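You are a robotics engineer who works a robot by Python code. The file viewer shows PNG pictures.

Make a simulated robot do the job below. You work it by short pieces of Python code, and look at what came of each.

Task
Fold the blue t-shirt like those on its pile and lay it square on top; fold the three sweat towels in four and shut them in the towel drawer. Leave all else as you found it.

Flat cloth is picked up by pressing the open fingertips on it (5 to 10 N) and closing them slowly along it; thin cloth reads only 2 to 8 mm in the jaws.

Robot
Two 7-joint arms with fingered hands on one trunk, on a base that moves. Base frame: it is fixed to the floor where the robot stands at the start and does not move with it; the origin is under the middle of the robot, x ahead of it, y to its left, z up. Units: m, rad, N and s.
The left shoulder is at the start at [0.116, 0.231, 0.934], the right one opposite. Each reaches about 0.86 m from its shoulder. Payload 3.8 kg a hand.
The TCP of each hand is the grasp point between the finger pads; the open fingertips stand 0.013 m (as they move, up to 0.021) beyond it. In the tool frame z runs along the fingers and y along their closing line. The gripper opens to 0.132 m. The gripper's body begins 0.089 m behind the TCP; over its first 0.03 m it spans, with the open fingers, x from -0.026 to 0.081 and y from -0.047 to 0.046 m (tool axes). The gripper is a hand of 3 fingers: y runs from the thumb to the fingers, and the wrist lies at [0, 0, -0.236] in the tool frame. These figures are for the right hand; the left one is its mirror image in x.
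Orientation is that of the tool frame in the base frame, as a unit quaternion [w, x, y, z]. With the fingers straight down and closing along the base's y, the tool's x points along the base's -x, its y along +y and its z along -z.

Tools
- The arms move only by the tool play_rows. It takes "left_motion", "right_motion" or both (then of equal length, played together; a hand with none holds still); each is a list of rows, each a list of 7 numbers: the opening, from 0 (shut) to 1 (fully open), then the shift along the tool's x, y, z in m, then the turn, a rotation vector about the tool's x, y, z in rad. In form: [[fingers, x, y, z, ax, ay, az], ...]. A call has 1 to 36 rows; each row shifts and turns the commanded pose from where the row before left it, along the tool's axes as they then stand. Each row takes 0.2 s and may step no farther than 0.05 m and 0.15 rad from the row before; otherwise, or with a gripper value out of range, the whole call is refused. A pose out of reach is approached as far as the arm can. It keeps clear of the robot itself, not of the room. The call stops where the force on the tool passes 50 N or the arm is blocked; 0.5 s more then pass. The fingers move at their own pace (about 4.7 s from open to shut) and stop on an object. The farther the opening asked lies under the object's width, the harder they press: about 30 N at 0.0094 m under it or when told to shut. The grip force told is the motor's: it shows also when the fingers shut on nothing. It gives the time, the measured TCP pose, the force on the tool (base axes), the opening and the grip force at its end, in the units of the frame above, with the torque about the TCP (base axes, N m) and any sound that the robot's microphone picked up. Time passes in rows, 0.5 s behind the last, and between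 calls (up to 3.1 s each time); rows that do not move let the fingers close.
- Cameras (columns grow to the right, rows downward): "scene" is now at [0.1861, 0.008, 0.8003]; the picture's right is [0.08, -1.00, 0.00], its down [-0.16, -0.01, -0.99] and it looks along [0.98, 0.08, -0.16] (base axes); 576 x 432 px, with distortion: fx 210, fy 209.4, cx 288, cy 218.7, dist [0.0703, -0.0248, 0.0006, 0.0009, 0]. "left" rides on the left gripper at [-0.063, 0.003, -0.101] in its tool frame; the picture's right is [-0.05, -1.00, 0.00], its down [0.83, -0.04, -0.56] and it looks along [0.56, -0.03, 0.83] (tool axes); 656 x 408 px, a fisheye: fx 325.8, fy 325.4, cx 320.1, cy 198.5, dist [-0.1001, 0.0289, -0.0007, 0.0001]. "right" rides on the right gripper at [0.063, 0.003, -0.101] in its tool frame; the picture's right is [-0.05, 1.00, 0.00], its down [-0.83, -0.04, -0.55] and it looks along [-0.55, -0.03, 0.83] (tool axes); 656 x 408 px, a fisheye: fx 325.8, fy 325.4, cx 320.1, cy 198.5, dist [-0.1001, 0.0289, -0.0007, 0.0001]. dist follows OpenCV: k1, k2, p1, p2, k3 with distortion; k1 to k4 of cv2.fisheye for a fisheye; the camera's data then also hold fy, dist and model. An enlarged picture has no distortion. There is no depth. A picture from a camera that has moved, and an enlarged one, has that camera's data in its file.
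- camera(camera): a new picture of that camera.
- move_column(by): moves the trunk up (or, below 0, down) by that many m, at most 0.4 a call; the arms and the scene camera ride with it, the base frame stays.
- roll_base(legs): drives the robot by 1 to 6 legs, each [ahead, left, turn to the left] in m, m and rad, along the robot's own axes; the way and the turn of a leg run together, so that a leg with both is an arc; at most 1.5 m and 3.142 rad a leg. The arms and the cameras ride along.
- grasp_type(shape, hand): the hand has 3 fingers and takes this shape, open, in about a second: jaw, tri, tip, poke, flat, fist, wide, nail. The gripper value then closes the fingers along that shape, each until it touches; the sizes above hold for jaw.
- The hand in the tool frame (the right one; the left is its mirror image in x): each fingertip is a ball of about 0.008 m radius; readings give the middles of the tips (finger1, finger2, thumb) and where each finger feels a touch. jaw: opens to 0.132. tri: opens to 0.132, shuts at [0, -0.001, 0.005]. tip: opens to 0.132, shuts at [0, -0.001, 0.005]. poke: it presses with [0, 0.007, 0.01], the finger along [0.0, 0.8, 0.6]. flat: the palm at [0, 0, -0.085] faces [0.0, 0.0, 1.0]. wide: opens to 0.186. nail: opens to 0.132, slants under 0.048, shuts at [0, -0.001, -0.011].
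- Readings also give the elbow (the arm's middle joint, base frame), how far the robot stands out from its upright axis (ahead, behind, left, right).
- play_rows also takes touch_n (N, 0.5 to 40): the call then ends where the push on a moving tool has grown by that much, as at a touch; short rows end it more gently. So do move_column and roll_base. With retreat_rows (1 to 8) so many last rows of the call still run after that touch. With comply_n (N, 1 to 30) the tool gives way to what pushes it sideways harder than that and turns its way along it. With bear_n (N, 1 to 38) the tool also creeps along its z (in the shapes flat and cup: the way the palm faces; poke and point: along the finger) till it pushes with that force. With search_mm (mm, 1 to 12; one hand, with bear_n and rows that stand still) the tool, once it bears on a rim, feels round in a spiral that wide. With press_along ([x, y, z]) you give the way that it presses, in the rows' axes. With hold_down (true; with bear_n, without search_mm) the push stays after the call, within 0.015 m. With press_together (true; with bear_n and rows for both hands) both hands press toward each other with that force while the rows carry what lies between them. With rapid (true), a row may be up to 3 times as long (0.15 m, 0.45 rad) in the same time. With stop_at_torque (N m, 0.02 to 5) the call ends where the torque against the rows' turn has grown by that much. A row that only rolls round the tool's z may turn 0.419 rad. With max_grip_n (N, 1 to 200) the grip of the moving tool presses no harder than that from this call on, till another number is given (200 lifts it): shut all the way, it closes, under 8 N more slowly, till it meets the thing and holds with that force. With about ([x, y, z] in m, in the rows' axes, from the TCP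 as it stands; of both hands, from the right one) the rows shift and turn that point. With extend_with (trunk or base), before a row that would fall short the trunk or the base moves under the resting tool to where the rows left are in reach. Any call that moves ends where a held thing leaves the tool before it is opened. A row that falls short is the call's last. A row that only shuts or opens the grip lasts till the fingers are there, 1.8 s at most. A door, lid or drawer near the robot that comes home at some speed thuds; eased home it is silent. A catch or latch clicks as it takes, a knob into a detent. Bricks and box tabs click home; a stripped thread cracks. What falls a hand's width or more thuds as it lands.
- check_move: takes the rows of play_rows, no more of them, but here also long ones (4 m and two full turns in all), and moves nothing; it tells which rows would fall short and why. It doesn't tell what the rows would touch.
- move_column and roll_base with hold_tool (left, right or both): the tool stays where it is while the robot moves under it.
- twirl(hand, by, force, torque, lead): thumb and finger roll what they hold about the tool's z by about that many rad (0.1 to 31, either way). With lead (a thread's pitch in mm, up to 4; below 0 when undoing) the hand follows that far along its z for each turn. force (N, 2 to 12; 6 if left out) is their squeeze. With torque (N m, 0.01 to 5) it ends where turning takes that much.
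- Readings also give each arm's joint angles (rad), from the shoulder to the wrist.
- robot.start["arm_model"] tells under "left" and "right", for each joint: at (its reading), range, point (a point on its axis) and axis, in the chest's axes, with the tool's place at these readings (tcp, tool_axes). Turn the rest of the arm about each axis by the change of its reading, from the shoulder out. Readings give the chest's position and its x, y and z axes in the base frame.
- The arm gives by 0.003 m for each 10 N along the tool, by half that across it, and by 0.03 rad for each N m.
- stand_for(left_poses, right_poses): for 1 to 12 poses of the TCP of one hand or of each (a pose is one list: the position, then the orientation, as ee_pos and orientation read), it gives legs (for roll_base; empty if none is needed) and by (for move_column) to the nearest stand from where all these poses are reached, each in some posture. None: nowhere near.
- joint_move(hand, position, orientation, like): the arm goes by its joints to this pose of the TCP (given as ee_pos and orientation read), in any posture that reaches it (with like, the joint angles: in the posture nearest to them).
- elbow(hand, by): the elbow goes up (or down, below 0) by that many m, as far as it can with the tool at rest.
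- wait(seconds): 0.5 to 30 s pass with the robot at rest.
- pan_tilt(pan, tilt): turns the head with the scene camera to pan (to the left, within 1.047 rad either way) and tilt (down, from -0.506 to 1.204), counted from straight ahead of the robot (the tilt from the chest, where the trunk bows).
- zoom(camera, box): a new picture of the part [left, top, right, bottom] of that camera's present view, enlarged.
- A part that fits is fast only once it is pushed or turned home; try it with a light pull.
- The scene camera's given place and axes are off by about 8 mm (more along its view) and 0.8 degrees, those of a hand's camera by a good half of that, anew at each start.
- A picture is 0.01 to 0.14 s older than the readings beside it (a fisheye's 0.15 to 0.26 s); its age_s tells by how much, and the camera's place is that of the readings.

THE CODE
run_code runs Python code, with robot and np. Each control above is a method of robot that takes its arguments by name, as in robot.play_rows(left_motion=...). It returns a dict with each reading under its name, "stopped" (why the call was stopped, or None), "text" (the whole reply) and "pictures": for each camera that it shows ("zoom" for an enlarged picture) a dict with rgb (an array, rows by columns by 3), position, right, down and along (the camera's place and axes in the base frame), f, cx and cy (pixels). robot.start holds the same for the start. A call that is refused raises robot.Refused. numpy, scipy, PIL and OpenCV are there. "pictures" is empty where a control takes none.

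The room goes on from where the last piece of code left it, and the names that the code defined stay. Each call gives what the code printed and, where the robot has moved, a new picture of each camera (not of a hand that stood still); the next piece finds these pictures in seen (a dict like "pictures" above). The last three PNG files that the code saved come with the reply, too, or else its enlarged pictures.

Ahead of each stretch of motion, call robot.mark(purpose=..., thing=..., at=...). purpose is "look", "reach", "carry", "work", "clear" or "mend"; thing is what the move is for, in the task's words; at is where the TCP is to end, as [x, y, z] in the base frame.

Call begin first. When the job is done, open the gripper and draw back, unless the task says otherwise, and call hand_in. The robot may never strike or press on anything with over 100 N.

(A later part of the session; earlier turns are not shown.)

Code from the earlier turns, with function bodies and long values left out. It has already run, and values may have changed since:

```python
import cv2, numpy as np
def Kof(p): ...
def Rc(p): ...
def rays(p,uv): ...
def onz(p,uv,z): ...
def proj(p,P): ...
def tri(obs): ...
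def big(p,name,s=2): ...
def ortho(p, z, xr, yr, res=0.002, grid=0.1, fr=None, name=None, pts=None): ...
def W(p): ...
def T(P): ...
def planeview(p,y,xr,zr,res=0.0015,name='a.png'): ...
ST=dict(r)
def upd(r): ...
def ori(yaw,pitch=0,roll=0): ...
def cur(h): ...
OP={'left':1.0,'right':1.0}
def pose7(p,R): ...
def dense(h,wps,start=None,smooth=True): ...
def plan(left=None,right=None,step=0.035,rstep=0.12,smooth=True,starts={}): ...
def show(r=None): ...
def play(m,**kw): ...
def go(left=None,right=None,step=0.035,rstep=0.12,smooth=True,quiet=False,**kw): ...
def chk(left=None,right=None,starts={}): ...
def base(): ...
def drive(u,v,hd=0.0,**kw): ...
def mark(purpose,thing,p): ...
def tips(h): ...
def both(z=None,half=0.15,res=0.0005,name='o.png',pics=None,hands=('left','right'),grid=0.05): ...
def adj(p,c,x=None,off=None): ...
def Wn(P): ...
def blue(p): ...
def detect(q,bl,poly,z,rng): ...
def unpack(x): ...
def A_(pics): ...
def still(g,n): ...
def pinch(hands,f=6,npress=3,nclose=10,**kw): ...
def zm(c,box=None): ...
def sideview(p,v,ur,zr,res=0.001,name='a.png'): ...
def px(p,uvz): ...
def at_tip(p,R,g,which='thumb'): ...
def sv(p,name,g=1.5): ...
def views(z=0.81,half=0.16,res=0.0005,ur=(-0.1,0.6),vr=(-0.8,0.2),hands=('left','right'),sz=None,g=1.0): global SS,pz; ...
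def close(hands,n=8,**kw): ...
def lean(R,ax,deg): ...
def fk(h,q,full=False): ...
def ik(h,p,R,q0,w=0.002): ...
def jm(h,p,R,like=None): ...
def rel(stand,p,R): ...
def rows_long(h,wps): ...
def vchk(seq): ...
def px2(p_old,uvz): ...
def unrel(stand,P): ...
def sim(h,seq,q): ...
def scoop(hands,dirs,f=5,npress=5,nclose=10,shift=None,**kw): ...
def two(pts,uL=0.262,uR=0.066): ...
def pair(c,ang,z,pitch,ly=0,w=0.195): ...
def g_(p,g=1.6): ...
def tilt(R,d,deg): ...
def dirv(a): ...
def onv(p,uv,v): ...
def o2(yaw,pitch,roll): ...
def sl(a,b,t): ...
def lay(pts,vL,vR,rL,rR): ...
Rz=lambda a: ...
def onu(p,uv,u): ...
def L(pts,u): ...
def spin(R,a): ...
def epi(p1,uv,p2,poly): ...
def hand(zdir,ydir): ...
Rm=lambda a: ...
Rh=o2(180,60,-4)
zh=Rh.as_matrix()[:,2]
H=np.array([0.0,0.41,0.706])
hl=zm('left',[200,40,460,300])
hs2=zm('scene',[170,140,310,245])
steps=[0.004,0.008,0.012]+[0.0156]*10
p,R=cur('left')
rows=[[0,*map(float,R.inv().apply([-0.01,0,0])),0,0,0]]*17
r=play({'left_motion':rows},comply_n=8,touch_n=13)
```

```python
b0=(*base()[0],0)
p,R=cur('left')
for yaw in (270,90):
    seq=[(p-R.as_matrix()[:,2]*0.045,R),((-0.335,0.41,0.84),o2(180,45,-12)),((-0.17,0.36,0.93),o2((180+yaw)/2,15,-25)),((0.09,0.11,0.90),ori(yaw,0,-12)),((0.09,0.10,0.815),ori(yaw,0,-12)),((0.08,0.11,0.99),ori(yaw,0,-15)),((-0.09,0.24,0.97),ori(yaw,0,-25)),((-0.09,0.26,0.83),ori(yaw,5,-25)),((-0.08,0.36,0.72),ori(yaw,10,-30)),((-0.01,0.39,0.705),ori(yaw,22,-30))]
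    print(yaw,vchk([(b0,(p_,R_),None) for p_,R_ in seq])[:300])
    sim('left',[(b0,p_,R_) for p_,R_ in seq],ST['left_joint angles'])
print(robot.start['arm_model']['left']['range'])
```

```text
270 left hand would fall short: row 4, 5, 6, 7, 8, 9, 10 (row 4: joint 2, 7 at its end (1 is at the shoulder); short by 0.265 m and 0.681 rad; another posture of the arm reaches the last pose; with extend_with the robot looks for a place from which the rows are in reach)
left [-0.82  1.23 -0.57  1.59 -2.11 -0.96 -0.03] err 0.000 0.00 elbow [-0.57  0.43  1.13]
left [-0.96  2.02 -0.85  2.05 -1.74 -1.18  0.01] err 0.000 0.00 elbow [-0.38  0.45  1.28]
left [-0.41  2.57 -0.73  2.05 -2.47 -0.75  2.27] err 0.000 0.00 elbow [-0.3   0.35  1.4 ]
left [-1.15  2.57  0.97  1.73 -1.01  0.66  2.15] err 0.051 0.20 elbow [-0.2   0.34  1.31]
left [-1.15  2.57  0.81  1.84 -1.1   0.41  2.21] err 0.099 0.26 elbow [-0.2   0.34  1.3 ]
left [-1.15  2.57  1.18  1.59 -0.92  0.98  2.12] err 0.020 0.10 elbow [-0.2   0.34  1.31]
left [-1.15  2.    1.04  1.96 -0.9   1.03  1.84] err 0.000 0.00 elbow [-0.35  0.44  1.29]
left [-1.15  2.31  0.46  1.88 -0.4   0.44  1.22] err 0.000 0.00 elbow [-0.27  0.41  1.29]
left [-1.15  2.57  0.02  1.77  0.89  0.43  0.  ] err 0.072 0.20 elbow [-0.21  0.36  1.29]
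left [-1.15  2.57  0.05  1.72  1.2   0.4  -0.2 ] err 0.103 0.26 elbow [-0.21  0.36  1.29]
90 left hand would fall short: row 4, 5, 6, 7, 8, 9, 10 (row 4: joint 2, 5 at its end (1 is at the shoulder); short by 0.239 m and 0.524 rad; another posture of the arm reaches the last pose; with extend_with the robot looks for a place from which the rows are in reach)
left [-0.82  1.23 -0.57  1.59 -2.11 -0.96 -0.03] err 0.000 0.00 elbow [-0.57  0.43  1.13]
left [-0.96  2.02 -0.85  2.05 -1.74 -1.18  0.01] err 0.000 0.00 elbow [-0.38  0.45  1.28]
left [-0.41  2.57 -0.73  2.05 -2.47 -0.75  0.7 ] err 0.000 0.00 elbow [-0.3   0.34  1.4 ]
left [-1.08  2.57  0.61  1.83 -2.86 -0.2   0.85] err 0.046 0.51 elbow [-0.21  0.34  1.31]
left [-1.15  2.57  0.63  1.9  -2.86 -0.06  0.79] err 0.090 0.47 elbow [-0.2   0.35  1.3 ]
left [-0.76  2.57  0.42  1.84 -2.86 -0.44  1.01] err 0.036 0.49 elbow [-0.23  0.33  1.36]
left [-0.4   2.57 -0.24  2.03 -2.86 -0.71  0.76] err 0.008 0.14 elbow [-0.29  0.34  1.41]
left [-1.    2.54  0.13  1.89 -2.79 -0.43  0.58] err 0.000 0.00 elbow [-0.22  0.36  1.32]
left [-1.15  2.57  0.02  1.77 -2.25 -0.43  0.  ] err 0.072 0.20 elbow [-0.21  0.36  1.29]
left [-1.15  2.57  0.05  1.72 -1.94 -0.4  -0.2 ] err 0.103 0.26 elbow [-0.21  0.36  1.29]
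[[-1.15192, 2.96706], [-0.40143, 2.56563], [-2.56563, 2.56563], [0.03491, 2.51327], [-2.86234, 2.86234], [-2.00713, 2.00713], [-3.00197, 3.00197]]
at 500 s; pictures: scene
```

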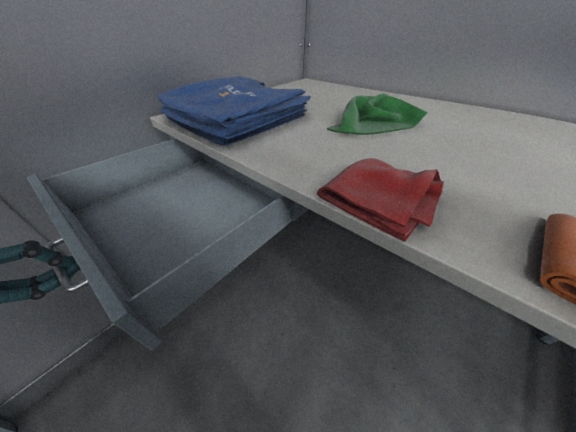

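```python
for yaw in (270,90):
    seq=[(p-R.as_matrix()[:,2]*0.045,R),((-0.33,0.41,0.84),o2(180,72,-6)),((-0.15,0.38,0.87),o2(180,65,-8)),((-0.02,0.28,0.91),o2(180+(yaw-180)*0.4,38,-14)),((0.09,0.12,0.90),ori(yaw,0,-12)),((0.09,0.10,0.815),ori(yaw,0,-12)),((0.08,0.11,0.99),ori(yaw,0,-15)),((-0.09,0.24,0.97),ori(yaw,0,-25)),((-0.09,0.26,0.83),ori(yaw,5,-25)),((-0.08,0.36,0.72),ori(yaw,10,-30)),((-0.01,0.39,0.705),ori(yaw,22,-30))]
    print(yaw,vchk([(b0,(p_,R_),None) for p_,R_ in seq])[:300])
    sim('left',[(b0,p_,R_) for p_,R_ in seq],ST['left_joint angles'])
```

```text
270 every row is in reach
left [-0.82  1.23 -0.57  1.59 -2.11 -0.96 -0.03] err 0.000 0.00 elbow [-0.57  0.43  1.13]
left [-1.15  1.43 -0.39  1.84 -2.04 -1.21 -0.08] err 0.000 0.00 elbow [-0.55  0.44  1.21]
left [-1.04  1.91 -0.23  2.12 -1.45 -1.   -0.21] err 0.000 0.00 elbow [-0.4   0.46  1.26]
left [-0.59  2.31 -0.06  2.18 -0.77 -0.22  0.46] err 0.000 0.00 elbow [-0.3   0.4   1.35]
left [-1.15  2.57  0.96  1.71 -0.98  0.67  2.12] err 0.048 0.19 elbow [-0.2   0.34  1.31]
left [-1.15  2.57  0.81  1.84 -1.1   0.41  2.21] err 0.099 0.26 elbow [-0.2   0.34  1.3 ]
left [-1.15  2.57  1.18  1.59 -0.92  0.98  2.12] err 0.020 0.10 elbow [-0.2   0.34  1.31]
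left [-1.15  2.    1.04  1.96 -0.9   1.03  1.84] err 0.000 0.00 elbow [-0.35  0.44  1.29]
left [-1.15  2.31  0.46  1.88 -0.4   0.44  1.22] err 0.000 0.00 elbow [-0.27  0.41  1.29]
left [-1.15  2.57  0.02  1.77  0.89  0.43  0.  ] err 0.072 0.20 elbow [-0.21  0.36  1.29]
left [-1.15  2.57  0.05  1.72  1.2   0.4  -0.2 ] err 0.103 0.26 elbow [-0.21  0.36  1.29]
90 left hand would fall short: row 5, 6, 7, 10, 11 (row 5: joint 1, 2 at its end (1 is at the shoulder); short by 0.059 m and 0.314 rad; another posture of the arm reaches the last pose; with extend_with the robot looks for a place from which the rows are in reach)
left [-0.82  1.23 -0.57  1.59 -2.11 -0.96 -0.03] err 0.000 0.00 elbow [-0.57  0.43  1.13]
left [-1.15  1.43 -0.39  1.84 -2.04 -1.21 -0.08] err 0.000 0.00 elbow [-0.55  0.44  1.21]
left [-1.04  1.91 -0.23  2.12 -1.45 -1.   -0.21] err 0.000 0.00 elbow [-0.4   0.46  1.26]
left [-0.65  2.57 -0.16  2.18 -1.12 -0.45 -0.3 ] err 0.000 0.00 elbow [-0.25  0.34  1.38]
left [-1.15  2.57  0.96  1.71 -0.99  0.67 -1.02] err 0.048 0.19 elbow [-0.2   0.34  1.31]
left [-1.15  2.57  0.81  1.84 -1.1   0.41 -0.93] err 0.099 0.26 elbow [-0.2   0.34  1.3 ]
left [-1.15  2.57  1.18  1.59 -0.92  0.98 -1.02] err 0.020 0.10 elbow [-0.2   0.34  1.31]
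left [-1.15  2.    1.04  1.97 -0.9   1.03 -1.31] err 0.000 0.00 elbow [-0.35  0.44  1.29]
left [-1.15  2.31  0.46  1.88 -0.4   0.44 -1.93] err 0.000 0.00 elbow [-0.27  0.41  1.29]
left [-1.15  2.56  0.04  1.75  0.76  0.43 -3.  ] err 0.072 0.21 elbow [-0.22  0.36  1.29]
left [-1.15  2.57  0.09  1.67  0.88  0.38 -3.  ] err 0.103 0.28 elbow [-0.21  0.36  1.29]
at 500 s; pictures: scene
```

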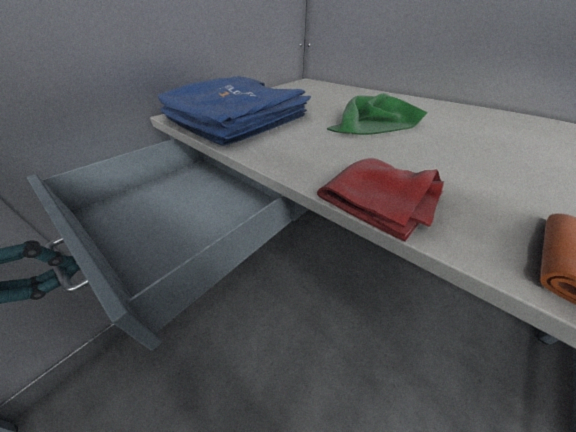

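```python
qa=sim('left',[(b0,p-R.as_matrix()[:,2]*0.045,R),(b0,(-0.33,0.41,0.85),o2(180,62,-6))],ST['left_joint angles'])[-1]
qb=sim('left',[(b0,(0.07,0.14,0.92),ori(262,3,-14))],[1.2,0.8,-1.0,1.8,-1.6,1.3,2.6])[-1]
for t in np.linspace(0,1,9):
    q_=qa+(qb-qa)*t; f=fk('left',q_,True)
    print(round(t,2),np.round(unrel(b0,f[0]),3),np.round(unrel(b0,f[2][3]),2),np.round(unrel(b0,f[2][5]),2))
```

```text
left [-0.82  1.23 -0.57  1.59 -2.11 -0.96 -0.03] err 0.000 0.00 elbow [-0.57  0.43  1.13]
left [-1.15  1.75 -0.58  1.98 -1.78 -1.3  -0.16] err 0.000 0.00 elbow [-0.46  0.46  1.25]
left [ 1.14  1.14 -0.95  1.69 -1.55  1.38  2.18] err 0.000 0.00 elbow [-0.18  0.38  1.15]
0.0 [-0.33  0.41  0.85] [-0.46  0.46  1.25] [-0.54  0.43  0.96]
0.12 [-0.277  0.402  0.793] [-0.47  0.46  1.22] [-0.47  0.44  0.92]
0.25 [-0.215  0.383  0.749] [-0.46  0.47  1.18] [-0.4   0.43  0.89]
0.38 [-0.148  0.351  0.722] [-0.44  0.47  1.15] [-0.31  0.41  0.88]
0.5 [-0.082  0.308  0.717] [-0.4   0.46  1.12] [-0.22  0.39  0.89]
0.62 [-0.022  0.258  0.736] [-0.35  0.45  1.1 ] [-0.13  0.35  0.92]
0.75 [0.024 0.209 0.777] [-0.29  0.44  1.09] [-0.05  0.31  0.98]
0.88 [0.055 0.168 0.84 ] [-0.23  0.41  1.11] [0.02 0.26 1.06]
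1.0 [0.07 0.14 0.92] [-0.18  0.38  1.15] [0.06 0.2  1.15]
at 500 s; pictures: none, as the robot has not moved
```

```python
p,R=cur('left'); zt=R.as_matrix()[:,2]
mark('clear','towel drawer',(-0.335,0.41,0.80))
rows=[[0.24,*map(float,R.inv().apply([0.001,0,0])),0,0,0]]*2+[[0.24,0,0,0,0,0,0]]*4
OP['left']=0.24
rows+=plan([(p-zt*0.04+[0,0,-0.012],R,0.24),((-0.345,0.41,0.755),o2(180,68,-6),0.24)],None,0.02,0.12,True,{'left':(p+np.array([0.002,0,0]),R)})['left_motion']
t=robot.check_move(left_motion=rows)['text']; print(t[:200])
if t.startswith('every'):
    r=play({'left_motion':rows}); show(r); print(T(ST['left_elbow']))
```

```text
every row is in reach
left fingertips at the last pose, as now bent (base frame): [[0.371, 0.501, 0.753], [0.362, 0.479, 0.752], [0.366, 0.49, 0.758]]
left p [-0.352  0.409  0.758] y [-0.38  0.   -0.92] z [ 0.92 -0.1  -0.38] F [ 0.5 -0.5  0.3] w 0.032 gf 0.0 q [-0.9   1.25 -0.56  1.62 -2.14 -1.1  -0.02]
right p [ 0.044 -0.309  0.96 ] y [0.56 0.73 0.4 ] z [ 0.17  0.37 -0.91] F [-0.1  0.6 -0.1] w 0.0218 gf 0.1 q [ 1.08  1.28 -0.87  1.93  1.63 -1.21 -0.08]
base [-0.416 -0.1  ] -0.004 t 502.6 stopped None
  > left joints allow a turn about the tool's z of: [3.316, -3.142]
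  > stops so far: 1
[-0.5771  0.4273  1.1458]
at 503 s; pictures: scene, left
```

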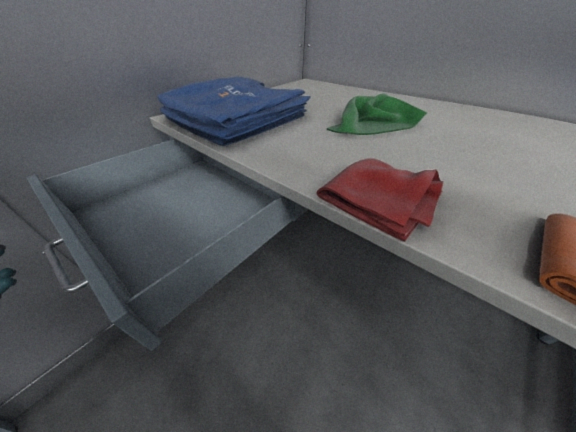

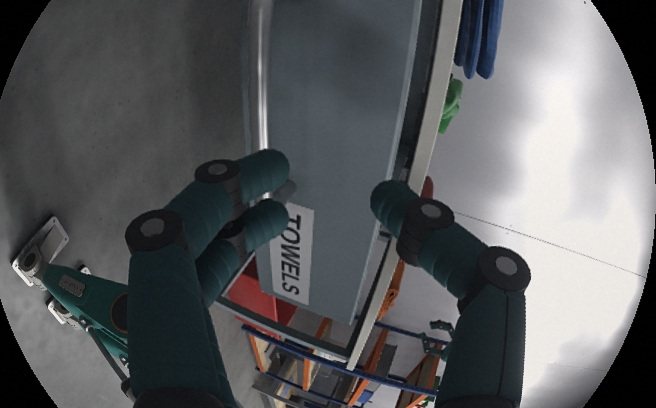

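```python
mark('reach','red sweat towel',(0.09,0.11,0.88))
Lw=[((-0.335,0.40,0.832),o2(180,78,-4),0.36),((-0.22,0.37,0.845),o2(180,74,0),0.36),((-0.11,0.33,0.85),o2(180,66,0),0.36)]
sim('left',[(b0,w[0],w[1]) for w in Lw],ST['left_joint angles'])
t=robot.check_move(**plan(Lw,None,0.045,0.14))['text']; print(t[:200])
if t.startswith('every'):
    r=go(Lw,None,step=0.035); print(T(ST['left_elbow']))
```

```text
left [-1.05  1.3  -0.45  1.78 -2.09 -1.25 -0.11] err 0.000 0.00 elbow [-0.58  0.43  1.18]
left [-0.96  1.4  -0.32  2.1  -1.69 -0.96 -0.43] err 0.000 0.00 elbow [-0.54  0.45  1.18]
left [-0.58  1.53 -0.39  2.26 -1.04 -0.77 -0.87] err 0.000 0.00 elbow [-0.47  0.46  1.17]
every row is in reach
left fingertips at the last pose, as now bent (base frame): [[0.575, 0.36, 0.825], [0.568, 0.337, 0.825], [0.589, 0.343, 0.871]]
left p [-0.11   0.33   0.849] y [-0.41  0.   -0.91] z [ 0.91  0.   -0.41] F [ 0.3 -0.1  0.3] w 0.0468 gf 0.0 q [-0.54  1.58 -0.47  2.27 -1.04 -0.82 -0.84]
right p [ 0.044 -0.309  0.96 ] y [0.56 0.73 0.4 ] z [ 0.17  0.37 -0.91] F [ 0.2  0.6 -0.4] w 0.0218 gf 0.1 q [ 1.08  1.28 -0.87  1.93  1.63 -1.21 -0.08]
base [-0.416 -0.1  ] -0.004 t 504.9 stopped None
  > left joints allow a turn about the tool's z of: [2.269, -6.283]
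  > stops so far: 1
[-0.4562  0.4661  1.1779]
at 505 s; pictures: scene, left
```

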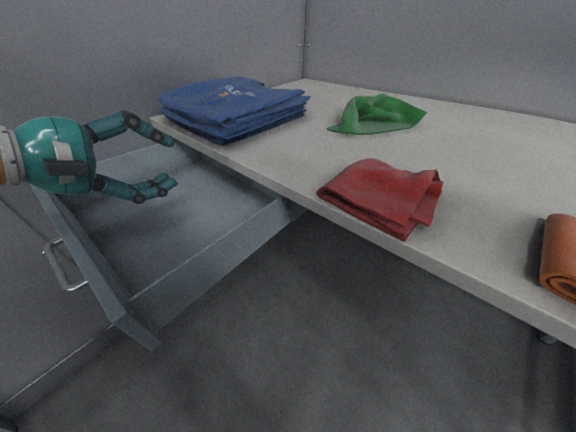

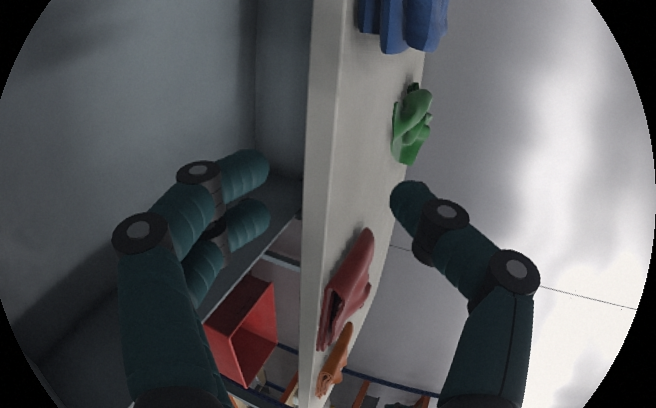

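```python
dl_=zm('left',[20,0,340,380]); sv(dl_,'a.png',2.2)
ds_=zm('scene',[10,120,330,360]); sv(ds_,'b.png',1.7)
```

```text
at 505 s; pictures: a.png, b.png
```

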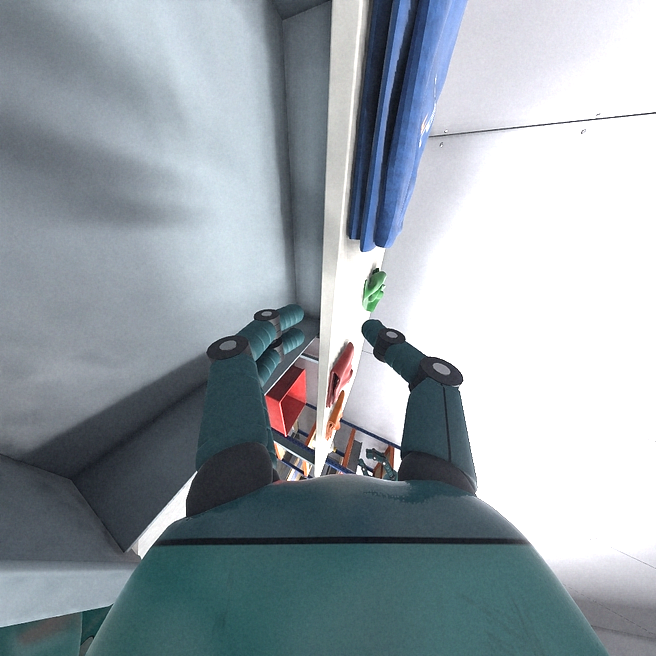

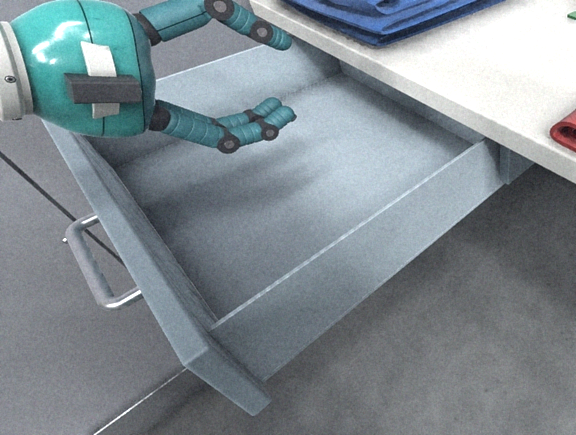

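```python
off=np.array([-1.8,-4.8])
for nm,a,b in [('back-left floor',(340,70),(282,18)),('front-right top',(213,326),(127,552)),('right wall top at table',(487,140),(317,337))]:
    X,e=tri([(ds_,np.array(a)+off),(dl_,b)]); print(nm,np.round(T(X),3),e)
for zz in (0.67,0.68,0.69):
    print(zz,[np.round(T(onz(dl_,uv,zz))[0],3) for uv in [(282,18),(290,200),(297,300),(73,478),(0,455),(200,385)]])
    print('  scene',[np.round(T(onz(ds_,np.array(uv)+off,zz))[0],3) for uv in [(340,70),(470,143),(115,172)]])
print('table underside/edge',[np.round(onu(ds_,np.array(uv)+off,0.012),3) for uv in [(400,70),(400,95)]])
print('front top',[np.round(onu(ds_,np.array(uv)+off,-0.274),3) for uv in [(187,366),(255,415)]])
```

```text
back-left floor [0.088 0.599 0.689] [array([0. , 0.9]), array([ 1.4, -0.6])]
front-right top [-0.255  0.204  0.764] [array([ 4.8, -2.2]), array([-5.8,  7.3])]
right wall top at table [0.031 0.201 0.762] [array([ 0.2, -1. ]), array([-0.5,  0.1])]
0.67 [array([0.114, 0.617, 0.67 ]), array([0.102, 0.438, 0.67 ]), array([0.1  , 0.241, 0.67 ]), array([-0.254,  0.203,  0.67 ]), array([-0.255,  0.259,  0.67 ]), array([-0.148,  0.203,  0.67 ])]
  scene [array([0.109, 0.638, 0.67 ]), array([0.1  , 0.295, 0.67 ]), array([-0.256,  0.62 ,  0.67 ])]
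0.68 [array([0.099, 0.607, 0.68 ]), array([0.088, 0.436, 0.68 ]), array([0.086, 0.248, 0.68 ]), array([-0.252,  0.212,  0.68 ]), array([-0.252,  0.265,  0.68 ]), array([-0.15 ,  0.212,  0.68 ])]
  scene [array([0.099, 0.62 , 0.68 ]), array([0.09 , 0.286, 0.68 ]), array([-0.255,  0.602,  0.68 ])]
0.69 [array([0.084, 0.596, 0.69 ]), array([0.074, 0.434, 0.69 ]), array([0.072, 0.256, 0.69 ]), array([-0.249,  0.221,  0.69 ]), array([-0.25 ,  0.272,  0.69 ]), array([-0.153,  0.221,  0.69 ])]
  scene [array([0.09 , 0.601, 0.69 ]), array([0.081, 0.277, 0.69 ]), array([-0.255,  0.583,  0.69 ])]
table underside/edge [array([0.012, 0.313, 0.816]), array([0.012, 0.322, 0.781])]
front top [array([-0.274,  0.162,  0.798]), array([-0.274,  0.164,  0.705])]
at 505 s; pictures: none, as the robot has not moved
```

```python
r=upd(robot.elbow(hand='left',by=-0.12)); show(r); print(T(ST['left_elbow']))
for yaw in (270,90):
    seq=[((-0.02,0.25,0.90),o2(180+(yaw-180)*0.4,38,-14)),((0.09,0.12,0.90),ori(yaw,0,-12)),((0.09,0.10,0.815),ori(yaw,0,-12)),((0.08,0.11,0.99),ori(yaw,0,-15)),((-0.09,0.24,0.97),ori(yaw,0,-25)),((-0.09,0.26,0.83),ori(yaw,5,-25)),((-0.08,0.36,0.72),ori(yaw,10,-30)),((-0.0,0.39,0.705),ori(yaw,22,-30))]
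    print(yaw,vchk([(b0,(p_,R_),None) for p_,R_ in seq])[:300])
    sim('left',[(b0,p_,R_) for p_,R_ in seq],ST['left_joint angles'])
```

```text
left p [-0.11  0.33  0.85] y [-0.41  0.   -0.91] z [ 0.91 -0.   -0.41] F [0.7 0.1 0.3] w 0.0468 gf 0.0 q [-0.73  0.93  0.08  2.25 -0.42 -0.29 -1.85]
right p [ 0.044 -0.309  0.96 ] y [0.56 0.73 0.4 ] z [ 0.17  0.37 -0.91] F [-0.   0.4 -0.2] w 0.0218 gf 0.0 q [ 1.08  1.28 -0.87  1.93  1.63 -1.21 -0.09]
base [-0.416 -0.1  ] -0.004 t 506.8 stopped None
  > stops so far: 1
[-0.5953  0.3895  1.0609]
270 every row is in reach
left [-0.11  1.42 -0.05  2.26  1.03 -0.78 -1.83] err 0.000 0.00 elbow [-0.41  0.46  1.13]
left [ 0.94  0.75 -0.48  1.51  1.2  -1.79 -0.92] err 0.000 0.00 elbow [-0.16  0.31  1.05]
left [ 0.86  0.66 -0.56  1.42  1.1  -1.63 -0.97] err 0.000 0.00 elbow [-0.17  0.29  1.01]
left [ 1.05  0.79 -0.4   1.58  1.35 -1.92 -0.81] err 0.000 0.00 elbow [-0.14  0.31  1.08]
left [ 0.32  0.97  0.28  2.05  1.61 -2.01 -0.94] err 0.000 0.00 elbow [-0.32  0.41  1.01]
left [ 0.06  0.84  0.2   1.96  1.31 -1.71 -1.28] err 0.000 0.00 elbow [-0.4   0.39  0.97]
left [ 0.05  0.78  0.23  1.4   1.33 -1.5  -1.83] err 0.000 0.00 elbow [-0.4   0.38  0.95]
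left [ 0.22  0.73  0.25  1.11  1.31 -1.33 -2.  ] err 0.000 0.00 elbow [-0.35  0.36  0.95]
90 left hand would fall short: row 2, 3, 4, 5, 6, 7, 8 (row 2: joint 3, 7 at its end (1 is at the shoulder); short by 0.112 m and 0.663 rad; another posture of the arm reaches the last pose; with extend_with the robot looks for a place from which the rows are in reach)
left [ 0.02  1.67 -0.32  2.27  0.93 -0.55 -2.83] err 0.000 0.00 elbow [-0.38  0.47  1.2 ]
left [ 2.16  0.9  -2.57  1.95  1.24 -0.24 -3.  ] err 0.028 0.36 elbow [-0.13  0.26  1.35]
left [ 1.98  0.75 -2.57  1.78  1.24 -0.14 -3.  ] err 0.021 0.28 elbow [-0.1   0.23  1.3 ]
left [ 2.37  1.01 -2.57  2.1   1.32 -0.31 -3.  ] err 0.037 0.43 elbow [-0.18  0.28  1.4 ]
left [ 2.27  1.6  -2.57  2.51  1.02 -0.7  -3.  ] err 0.072 0.49 elbow [-0.29  0.41  1.33]
left [ 1.88  1.58 -2.57  1.97 -0.7   0.43 -1.74] err 0.000 0.00 elbow [-0.27  0.43  1.29]
left [ 1.1   1.46 -2.03  1.42 -0.09  0.61 -2.53] err 0.000 0.00 elbow [-0.27  0.44  1.18]
left [ 0.94  1.33 -1.83  1.13  0.11  0.64 -2.69] err 0.000 0.00 elbow [-0.26  0.43  1.13]
at 507 s; pictures: scene
```

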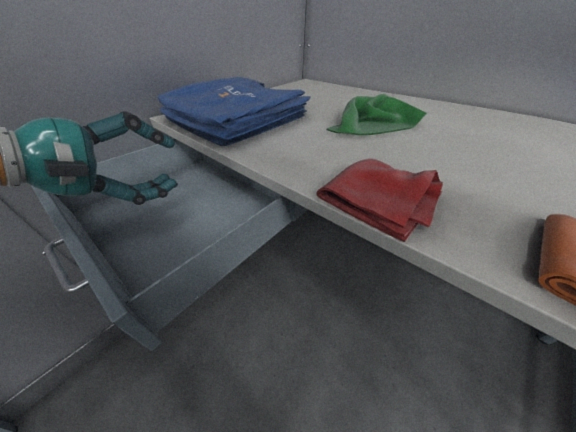

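```python
Rg=ori(268,0,-12)
mark('reach','red sweat towel',(0.093,0.102,0.815))
Lw=[((-0.02,0.24,0.895),o2(215,38,-10),0.36),((0.06,0.14,0.895),o2(255,10,-12),0.36),((0.093,0.105,0.878),Rg,0.36)]
t=robot.check_move(**plan(Lw+[((0.093,0.102,0.812),Rg,0.36)],None,0.045,0.14))['text']; print(t[:200])
if t.startswith('every'):
    r=go(Lw,None,step=0.03,rstep=0.13); print(T(ST['left_elbow']))
    views(z=0.816,half=0.12,ur=(-0.1,0.35),vr=(-0.25,0.45),hands=('left',),g=1.3)
```

```text
every row is in reach
left fingertips at the last pose, as now bent (base frame): [[0.687, 0.044, 0.812], [0.71, 0.037, 0.814], [0.718, 0.102, 0.801]]
left p [0.093 0.106 0.878] y [-0.04 -0.98  0.21] z [ 0.   -0.21 -0.98] F [ 0.1  0.  -0.2] w 0.0468 gf 0.1 q [ 0.97  0.78 -0.61  1.5   1.26 -1.67 -0.92]
right p [ 0.043 -0.308  0.961] y [0.56 0.73 0.4 ] z [ 0.17  0.37 -0.91] F [ 0.1  0.5 -0.2] w 0.0218 gf 0.1 q [ 1.08  1.28 -0.87  1.93  1.63 -1.21 -0.09]
base [-0.416 -0.1  ] -0.004 t 510.5 stopped None
  > left joints allow a turn about the tool's z of: [2.094, -4.014]
  > stops so far: 1
[-0.1542  0.3136  1.055 ]
at 510 s; pictures: scene, left, o1.png, o.png
```

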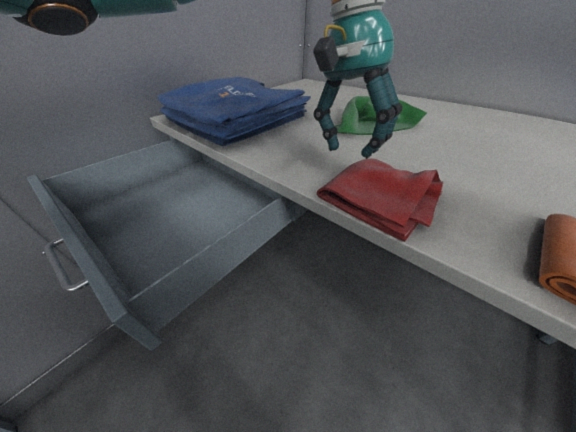

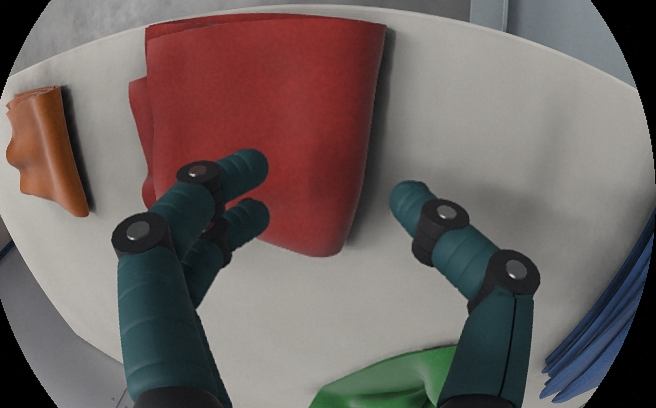

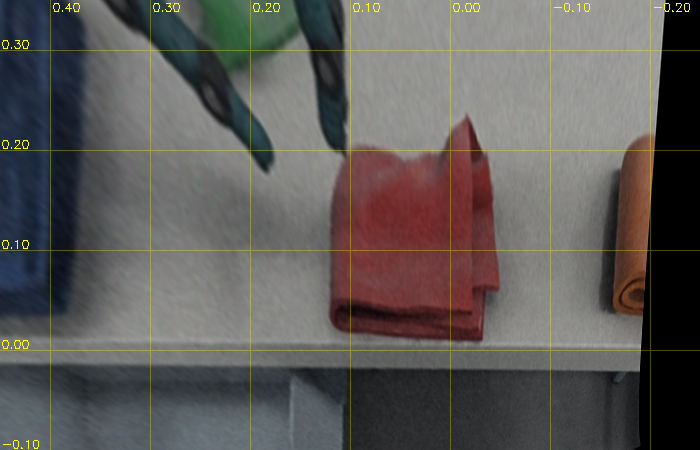

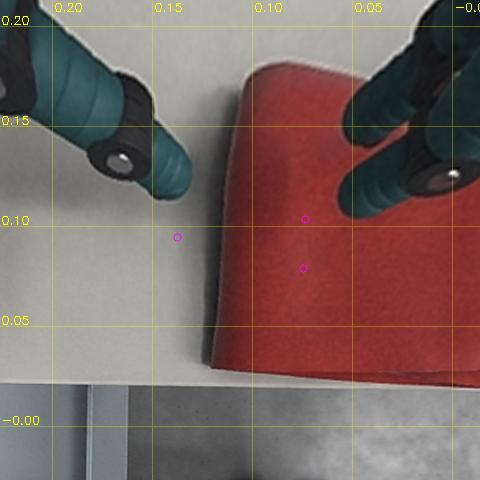

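```python
Rg=tilt(ori(264),dirv(84),12) if False else Rz(-6)*ori(270,0,-12)
r=go([((0.095,0.098,0.85),Rg,0.36),((0.095,0.098,0.829),Rg,0.36)],None,step=0.015,quiet=True); print(ST['left_wrist_force'],tips('left'))
r=scoop(['left'],[(-0.1,-0.995,0)],f=6,npress=4,nclose=11,shift=0.018,max_grip_n=22)
print(tips('left'))
z=zm('left',[120,0,520,340]); sv(z,'a.png',1.5)
z=zm('scene',[290,120,470,255]); sv(z,'b.png',1.5)
```

```text
[-0.3, -0.2, 0.7] [[0.0796 0.0664 0.8289]
 [0.1039 0.0638 0.8301]
 [0.0992 0.1282 0.8164]]
left p [0.094 0.079 0.825] y [-0.1  -0.97  0.21] z [-0.02 -0.21 -0.98] F [0.6 1.8 5.4] w 0.0175 gf 21.7 q [ 0.95  0.69 -0.68  1.4   1.19 -1.59 -1.  ]
right p [ 0.043 -0.309  0.96 ] y [0.56 0.73 0.4 ] z [ 0.17  0.37 -0.91] F [0.1 0.8 0.2] w 0.0218 gf 0.1 q [ 1.08  1.28 -0.87  1.93  1.63 -1.21 -0.09]
base [-0.416 -0.1  ] -0.004 t 515.5 stopped None
  > left_mean force: [1.01, 1.55, 5.16]
  > right_mean force: [0.26, 0.56, 0.07]
  > left joints allow a turn about the tool's z of: [1.92, -4.363]
  > stops so far: 1
[[0.0804 0.0684 0.8251]
 [0.104  0.0645 0.8243]
 [0.095  0.0901 0.8218]]
at 516 s; pictures: scene, left, a.png, b.png
```

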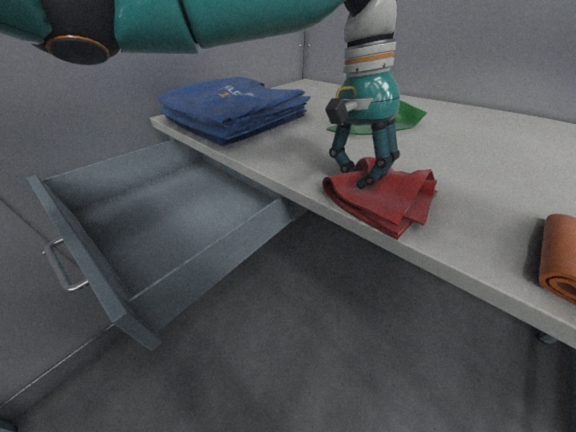

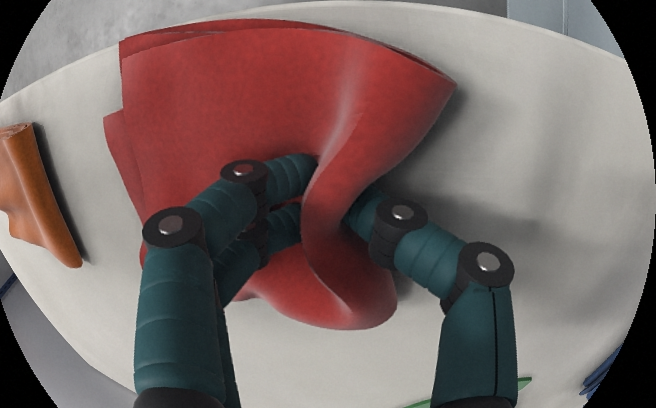

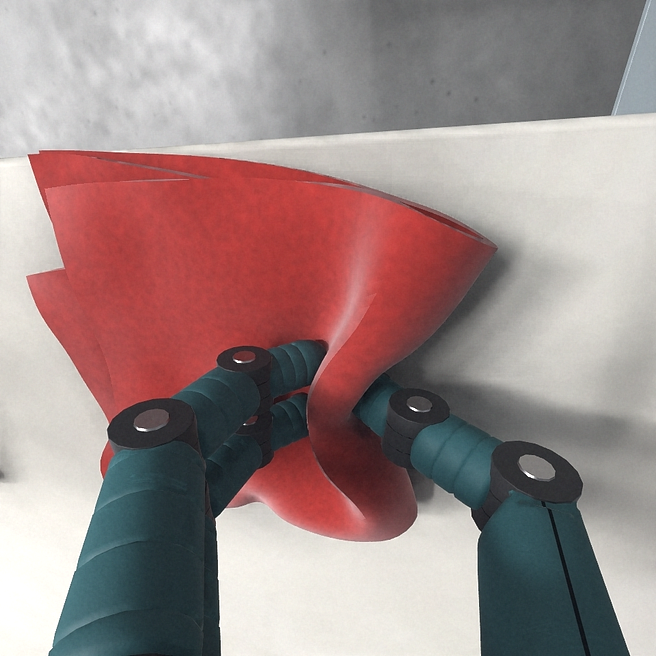

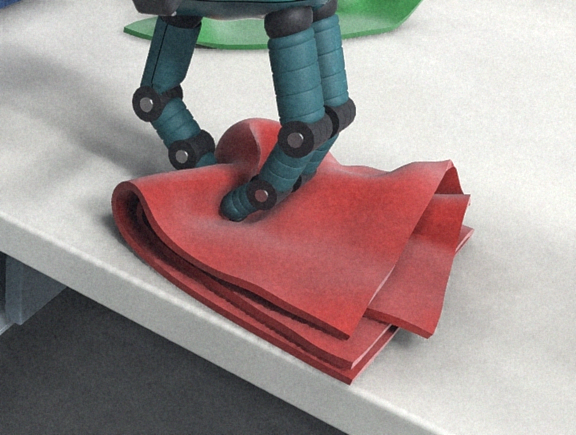

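```python
mark('carry','red sweat towel',(-0.088,0.30,0.85))
Lw=[((0.09,0.10,0.88),Rz(-5)*ori(270,0,-22),0),((0.05,0.15,0.955),Rz(-3)*ori(270,0,-35),0),((-0.05,0.25,0.945),ori(270,0,-40),0),((-0.088,0.30,0.86),ori(270,0,-42),0)]
more=[((-0.088,0.32,0.785),ori(270,0,-42),0),((-0.085,0.385,0.712),o2(270,8,-40),0),((0.0,0.385,0.71),o2(270,26,-36),0)]
t=robot.check_move(**plan(Lw+more,None,0.045,0.14))['text']; print(t[:300])
if t.startswith('every'):
    r=go(Lw,None,step=0.022); print(T(ST['left_elbow']))
    z=zm('scene',[120,90,340,290]); sv(z,'b.png',1.6)
```

```text
every row is in reach
left fingertips at the last pose, as now bent (base frame): [[0.681, 0.361, 0.707], [0.701, 0.355, 0.718], [0.702, 0.376, 0.701]]
left p [-0.087  0.299  0.858] y [-0.   -0.74  0.67] z [-0.   -0.67 -0.74] F [ 0.4 -0.1 -0.6] w 0.0137 gf 22.1 q [ 0.08  1.08  0.12  1.6   1.81 -1.62 -1.53]
right p [ 0.044 -0.309  0.96 ] y [0.56 0.73 0.4 ] z [ 0.17  0.37 -0.91] F [-0.2  0.6  0. ] w 0.0218 gf 0.1 q [ 1.08  1.28 -0.87  1.93  1.63 -1.21 -0.09]
base [-0.416 -0.1  ] -0.004 t 519.8 stopped None
  > left joints allow a turn about the tool's z of: [1.396, -4.712]
  > stops so far: 1
[-0.3844  0.4305  1.029 ]
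at 520 s; pictures: scene, left, b.png
```

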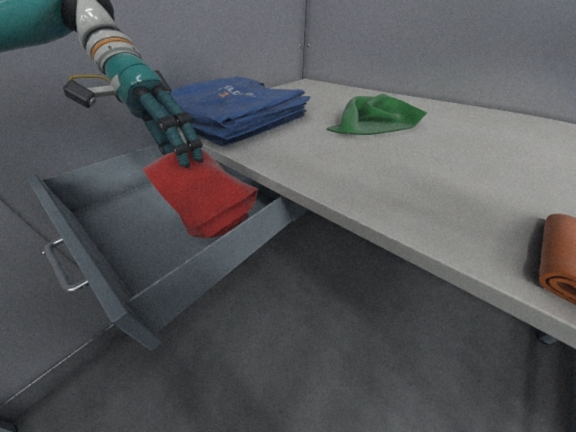

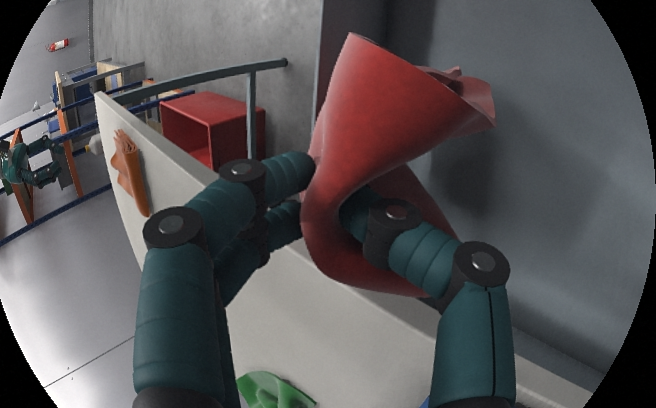

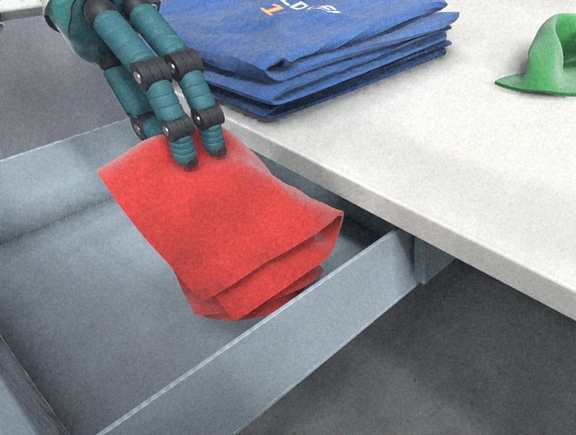

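```python
zl=zm('left',[280,0,560,330]); sv(zl,'a.png',1.6)
off=np.array([-2.6,-7])
for uu in (-0.06,-0.09,-0.12): print(uu,[np.round(onu(z,np.array(uv)+off,uu),3) for uv in [(235,320),(342,213),(200,300),(98,172)]])
```

```text
-0.06 [array([-0.06 ,  0.411,  0.568]), array([-0.06 ,  0.172,  0.844]), array([-0.06 ,  0.506,  0.544]), array([-0.06 ,  0.683,  0.686])]
-0.09 [array([-0.09 ,  0.334,  0.648]), array([-0.09 ,  0.137,  0.875]), array([-0.09 ,  0.412,  0.628]), array([-0.09 ,  0.559,  0.745])]
-0.12 [array([-0.12 ,  0.257,  0.728]), array([-0.12 ,  0.102,  0.907]), array([-0.12 ,  0.319,  0.712]), array([-0.12 ,  0.434,  0.804])]
at 521 s; pictures: a.png
```

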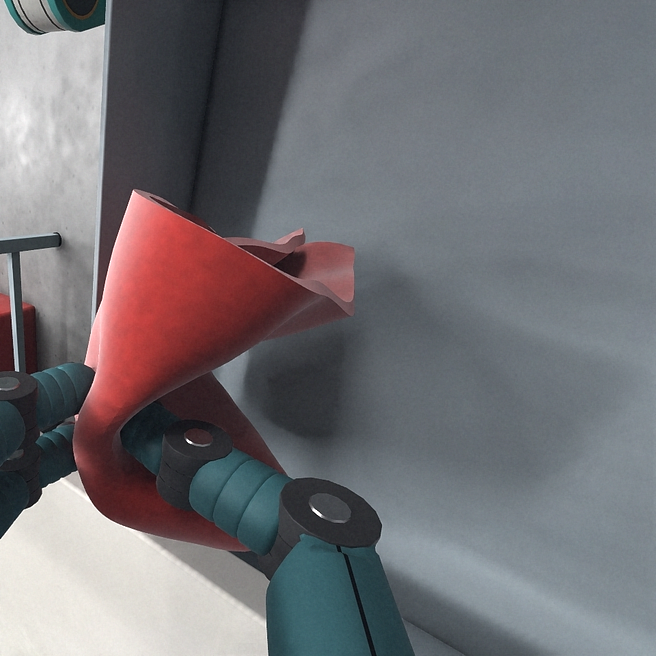

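```python
g=cur('left')[0]
def ondist(p,uv,c,dist):
    d=rays(p,uv)[0]; o=np.array(p['position']); a=np.ravel(T(o)); d=np.ravel(T(o+d))-a
    b=d@(a-c); t=-b+np.sqrt(max(b*b-((a-c)@(a-c)-dist**2),0)); return a+t*d
for uv in [(353,248),(353,315),(304,231)]: print(np.round(ondist(zl,uv,g,0.128),3))
for uv in [(235,320),(342,213),(197,310),(190,285),(210,297),(322,270)]:
    d=rays(z,np.array(uv)+off)[0]; o=np.array(z['position']); a=np.ravel(T(o)); d=np.ravel(T(o+d))-a
    b=d@(a-g); t=-b-np.sqrt(max(b*b-((a-g)@(a-g)-0.128**2),0)); print(uv,np.round(a+t*d,3))
```

```text
[-0.13   0.322  0.739]
[-0.103  0.33   0.735]
[-0.133  0.301  0.738]
(235, 320) [-0.134  0.221  0.765]
(342, 213) [-0.056  0.176  0.84 ]
(197, 310) [-0.16   0.207  0.806]
(190, 285) [-0.161  0.197  0.835]
(210, 297) [-0.153  0.196  0.82 ]
(322, 270) [-0.064  0.199  0.78 ]
at 521 s; pictures: none, as the robot has not moved
```

```python
mark('carry','red sweat towel',(-0.08,0.42,0.718))
Lw=[((-0.09,0.275,0.82),ori(270,0,-55),0),((-0.088,0.325,0.787),ori(270,0,-55),0),((-0.085,0.38,0.748),o2(270,3,-52),0),((-0.08,0.42,0.72),o2(270,8,-48),0)]
t=robot.check_move(**plan(Lw+[((0.0,0.42,0.715),o2(270,26,-42),0)],None,0.045,0.14))['text']; print(t[:300])
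if t.startswith('every'):
    r=go(Lw,None,step=0.016); print(T(ST['left_elbow']),tips('left'))
    z=zm('scene',[90,110,310,290]); sv(z,'b.png',1.6)
    zl=zm('left',[140,0,560,400]); sv(zl,'a.png',1.6)
```

```text
every row is in reach
left fingertips at the last pose, as now bent (base frame): [[0.689, 0.395, 0.715], [0.71, 0.388, 0.725], [0.71, 0.408, 0.709]]
left p [-0.081  0.42   0.72 ] y [-0.1  -0.67  0.74] z [ 0.09 -0.75 -0.66] F [ 0.3 -0.4 -0.2] w 0.0137 gf 21.7 q [ 0.55  0.92 -0.08  0.29  1.65 -1.74 -2.56]
right p [ 0.044 -0.309  0.96 ] y [0.56 0.73 0.4 ] z [ 0.17  0.37 -0.91] F [0.1 0.4 0.1] w 0.0218 gf 0.0 q [ 1.08  1.28 -0.87  1.93  1.63 -1.21 -0.08]
base [-0.416 -0.1  ] -0.004 t 524.7 stopped None
  > left joints allow a turn about the tool's z of: [0.349, -5.585]
  > stops so far: 1
[-0.2599  0.3841  1.0171] [[-0.0942  0.4068  0.7256]
 [-0.0703  0.4061  0.729 ]
 [-0.08    0.4247  0.7132]]
at 525 s; pictures: scene, left, b.png, a.png
```

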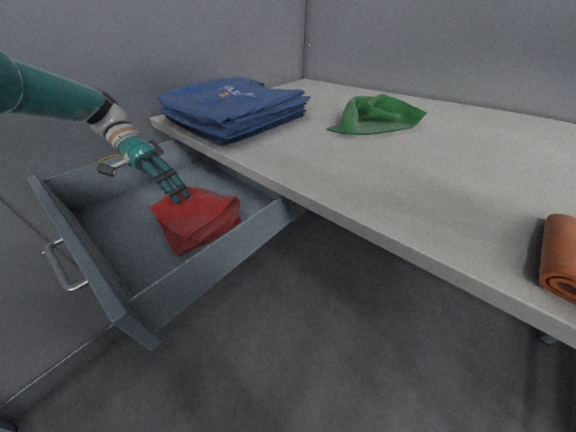

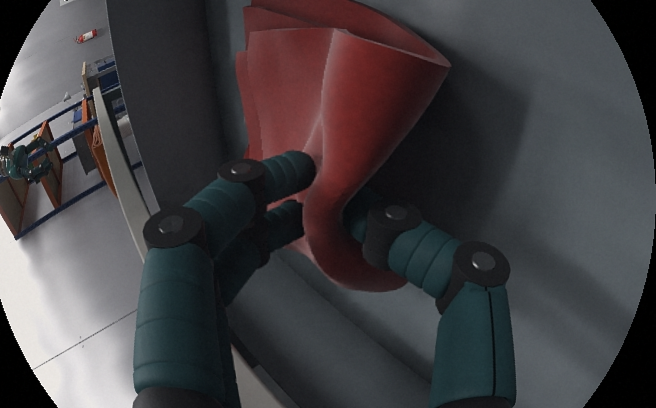

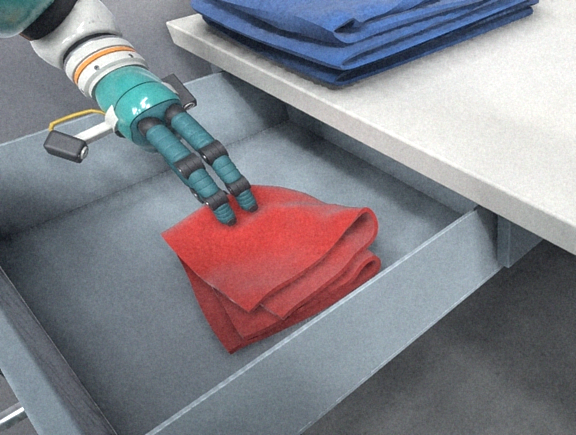

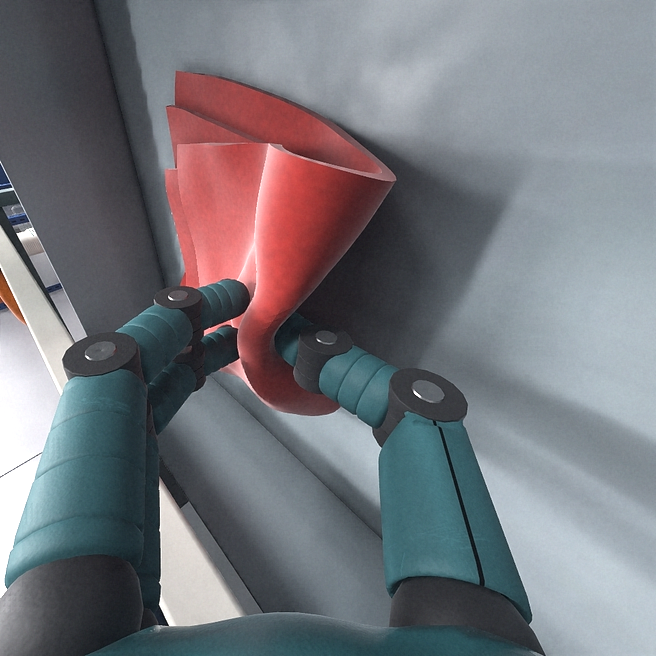

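```python
mark('carry','red sweat towel',(-0.008,0.425,0.71))
Lw=[((-0.045,0.423,0.715),o2(270,20,-40),0),((-0.008,0.425,0.710),o2(270,30,-36),0)]
t=robot.check_move(**plan(Lw,None,0.045,0.14))['text']; print(t[:300])
sim('left',[(b0,w[0],w[1]) for w in Lw],ST['left_joint angles'])
if t.startswith('every'):
    r=go(Lw,None,step=0.012,rstep=0.08,touch_n=7); print(T(ST['left_elbow']),tips('left'))
    z=zm('scene',[110,110,310,260]); sv(z,'b.png',1.6)
    zl=zm('left',[140,0,560,400]); sv(zl,'a.png',1.6)
```

```text
every row is in reach
left fingertips at the last pose, as now bent (base frame): [[0.684, 0.4, 0.708], [0.704, 0.394, 0.72], [0.705, 0.416, 0.705]]
left [ 0.33  0.91  0.04  0.71  1.69 -1.5  -2.47] err 0.000 0.00 elbow [-0.32  0.39  0.99]
left [ 0.33  0.87  0.09  0.72  1.7  -1.36 -2.57] err 0.000 0.00 elbow [-0.32  0.39  0.98]
left p [-0.008  0.424  0.71 ] y [-0.29 -0.81  0.51] z [ 0.41 -0.58 -0.7 ] F [ 0.4  0.  -0.2] w 0.0133 gf 22.3 q [ 0.31  0.87  0.1   0.74  1.7  -1.35 -2.57]
right p [ 0.043 -0.309  0.96 ] y [0.56 0.73 0.4 ] z [ 0.17  0.37 -0.91] F [-0.   0.5  0. ] w 0.0218 gf 0.0 q [ 1.08  1.28 -0.87  1.93  1.63 -1.21 -0.09]
base [-0.416 -0.1  ] -0.004 t 528.0 stopped None
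  > left joints allow a turn about the tool's z of: [0.349, -5.585]
  > stops so far: 1
[-0.3209  0.3873  0.9832] [[-0.0205  0.4113  0.7077]
 [ 0.0002  0.411   0.7193]
 [-0.0047  0.4307  0.7051]]
at 528 s; pictures: scene, left, b.png, a.png
```

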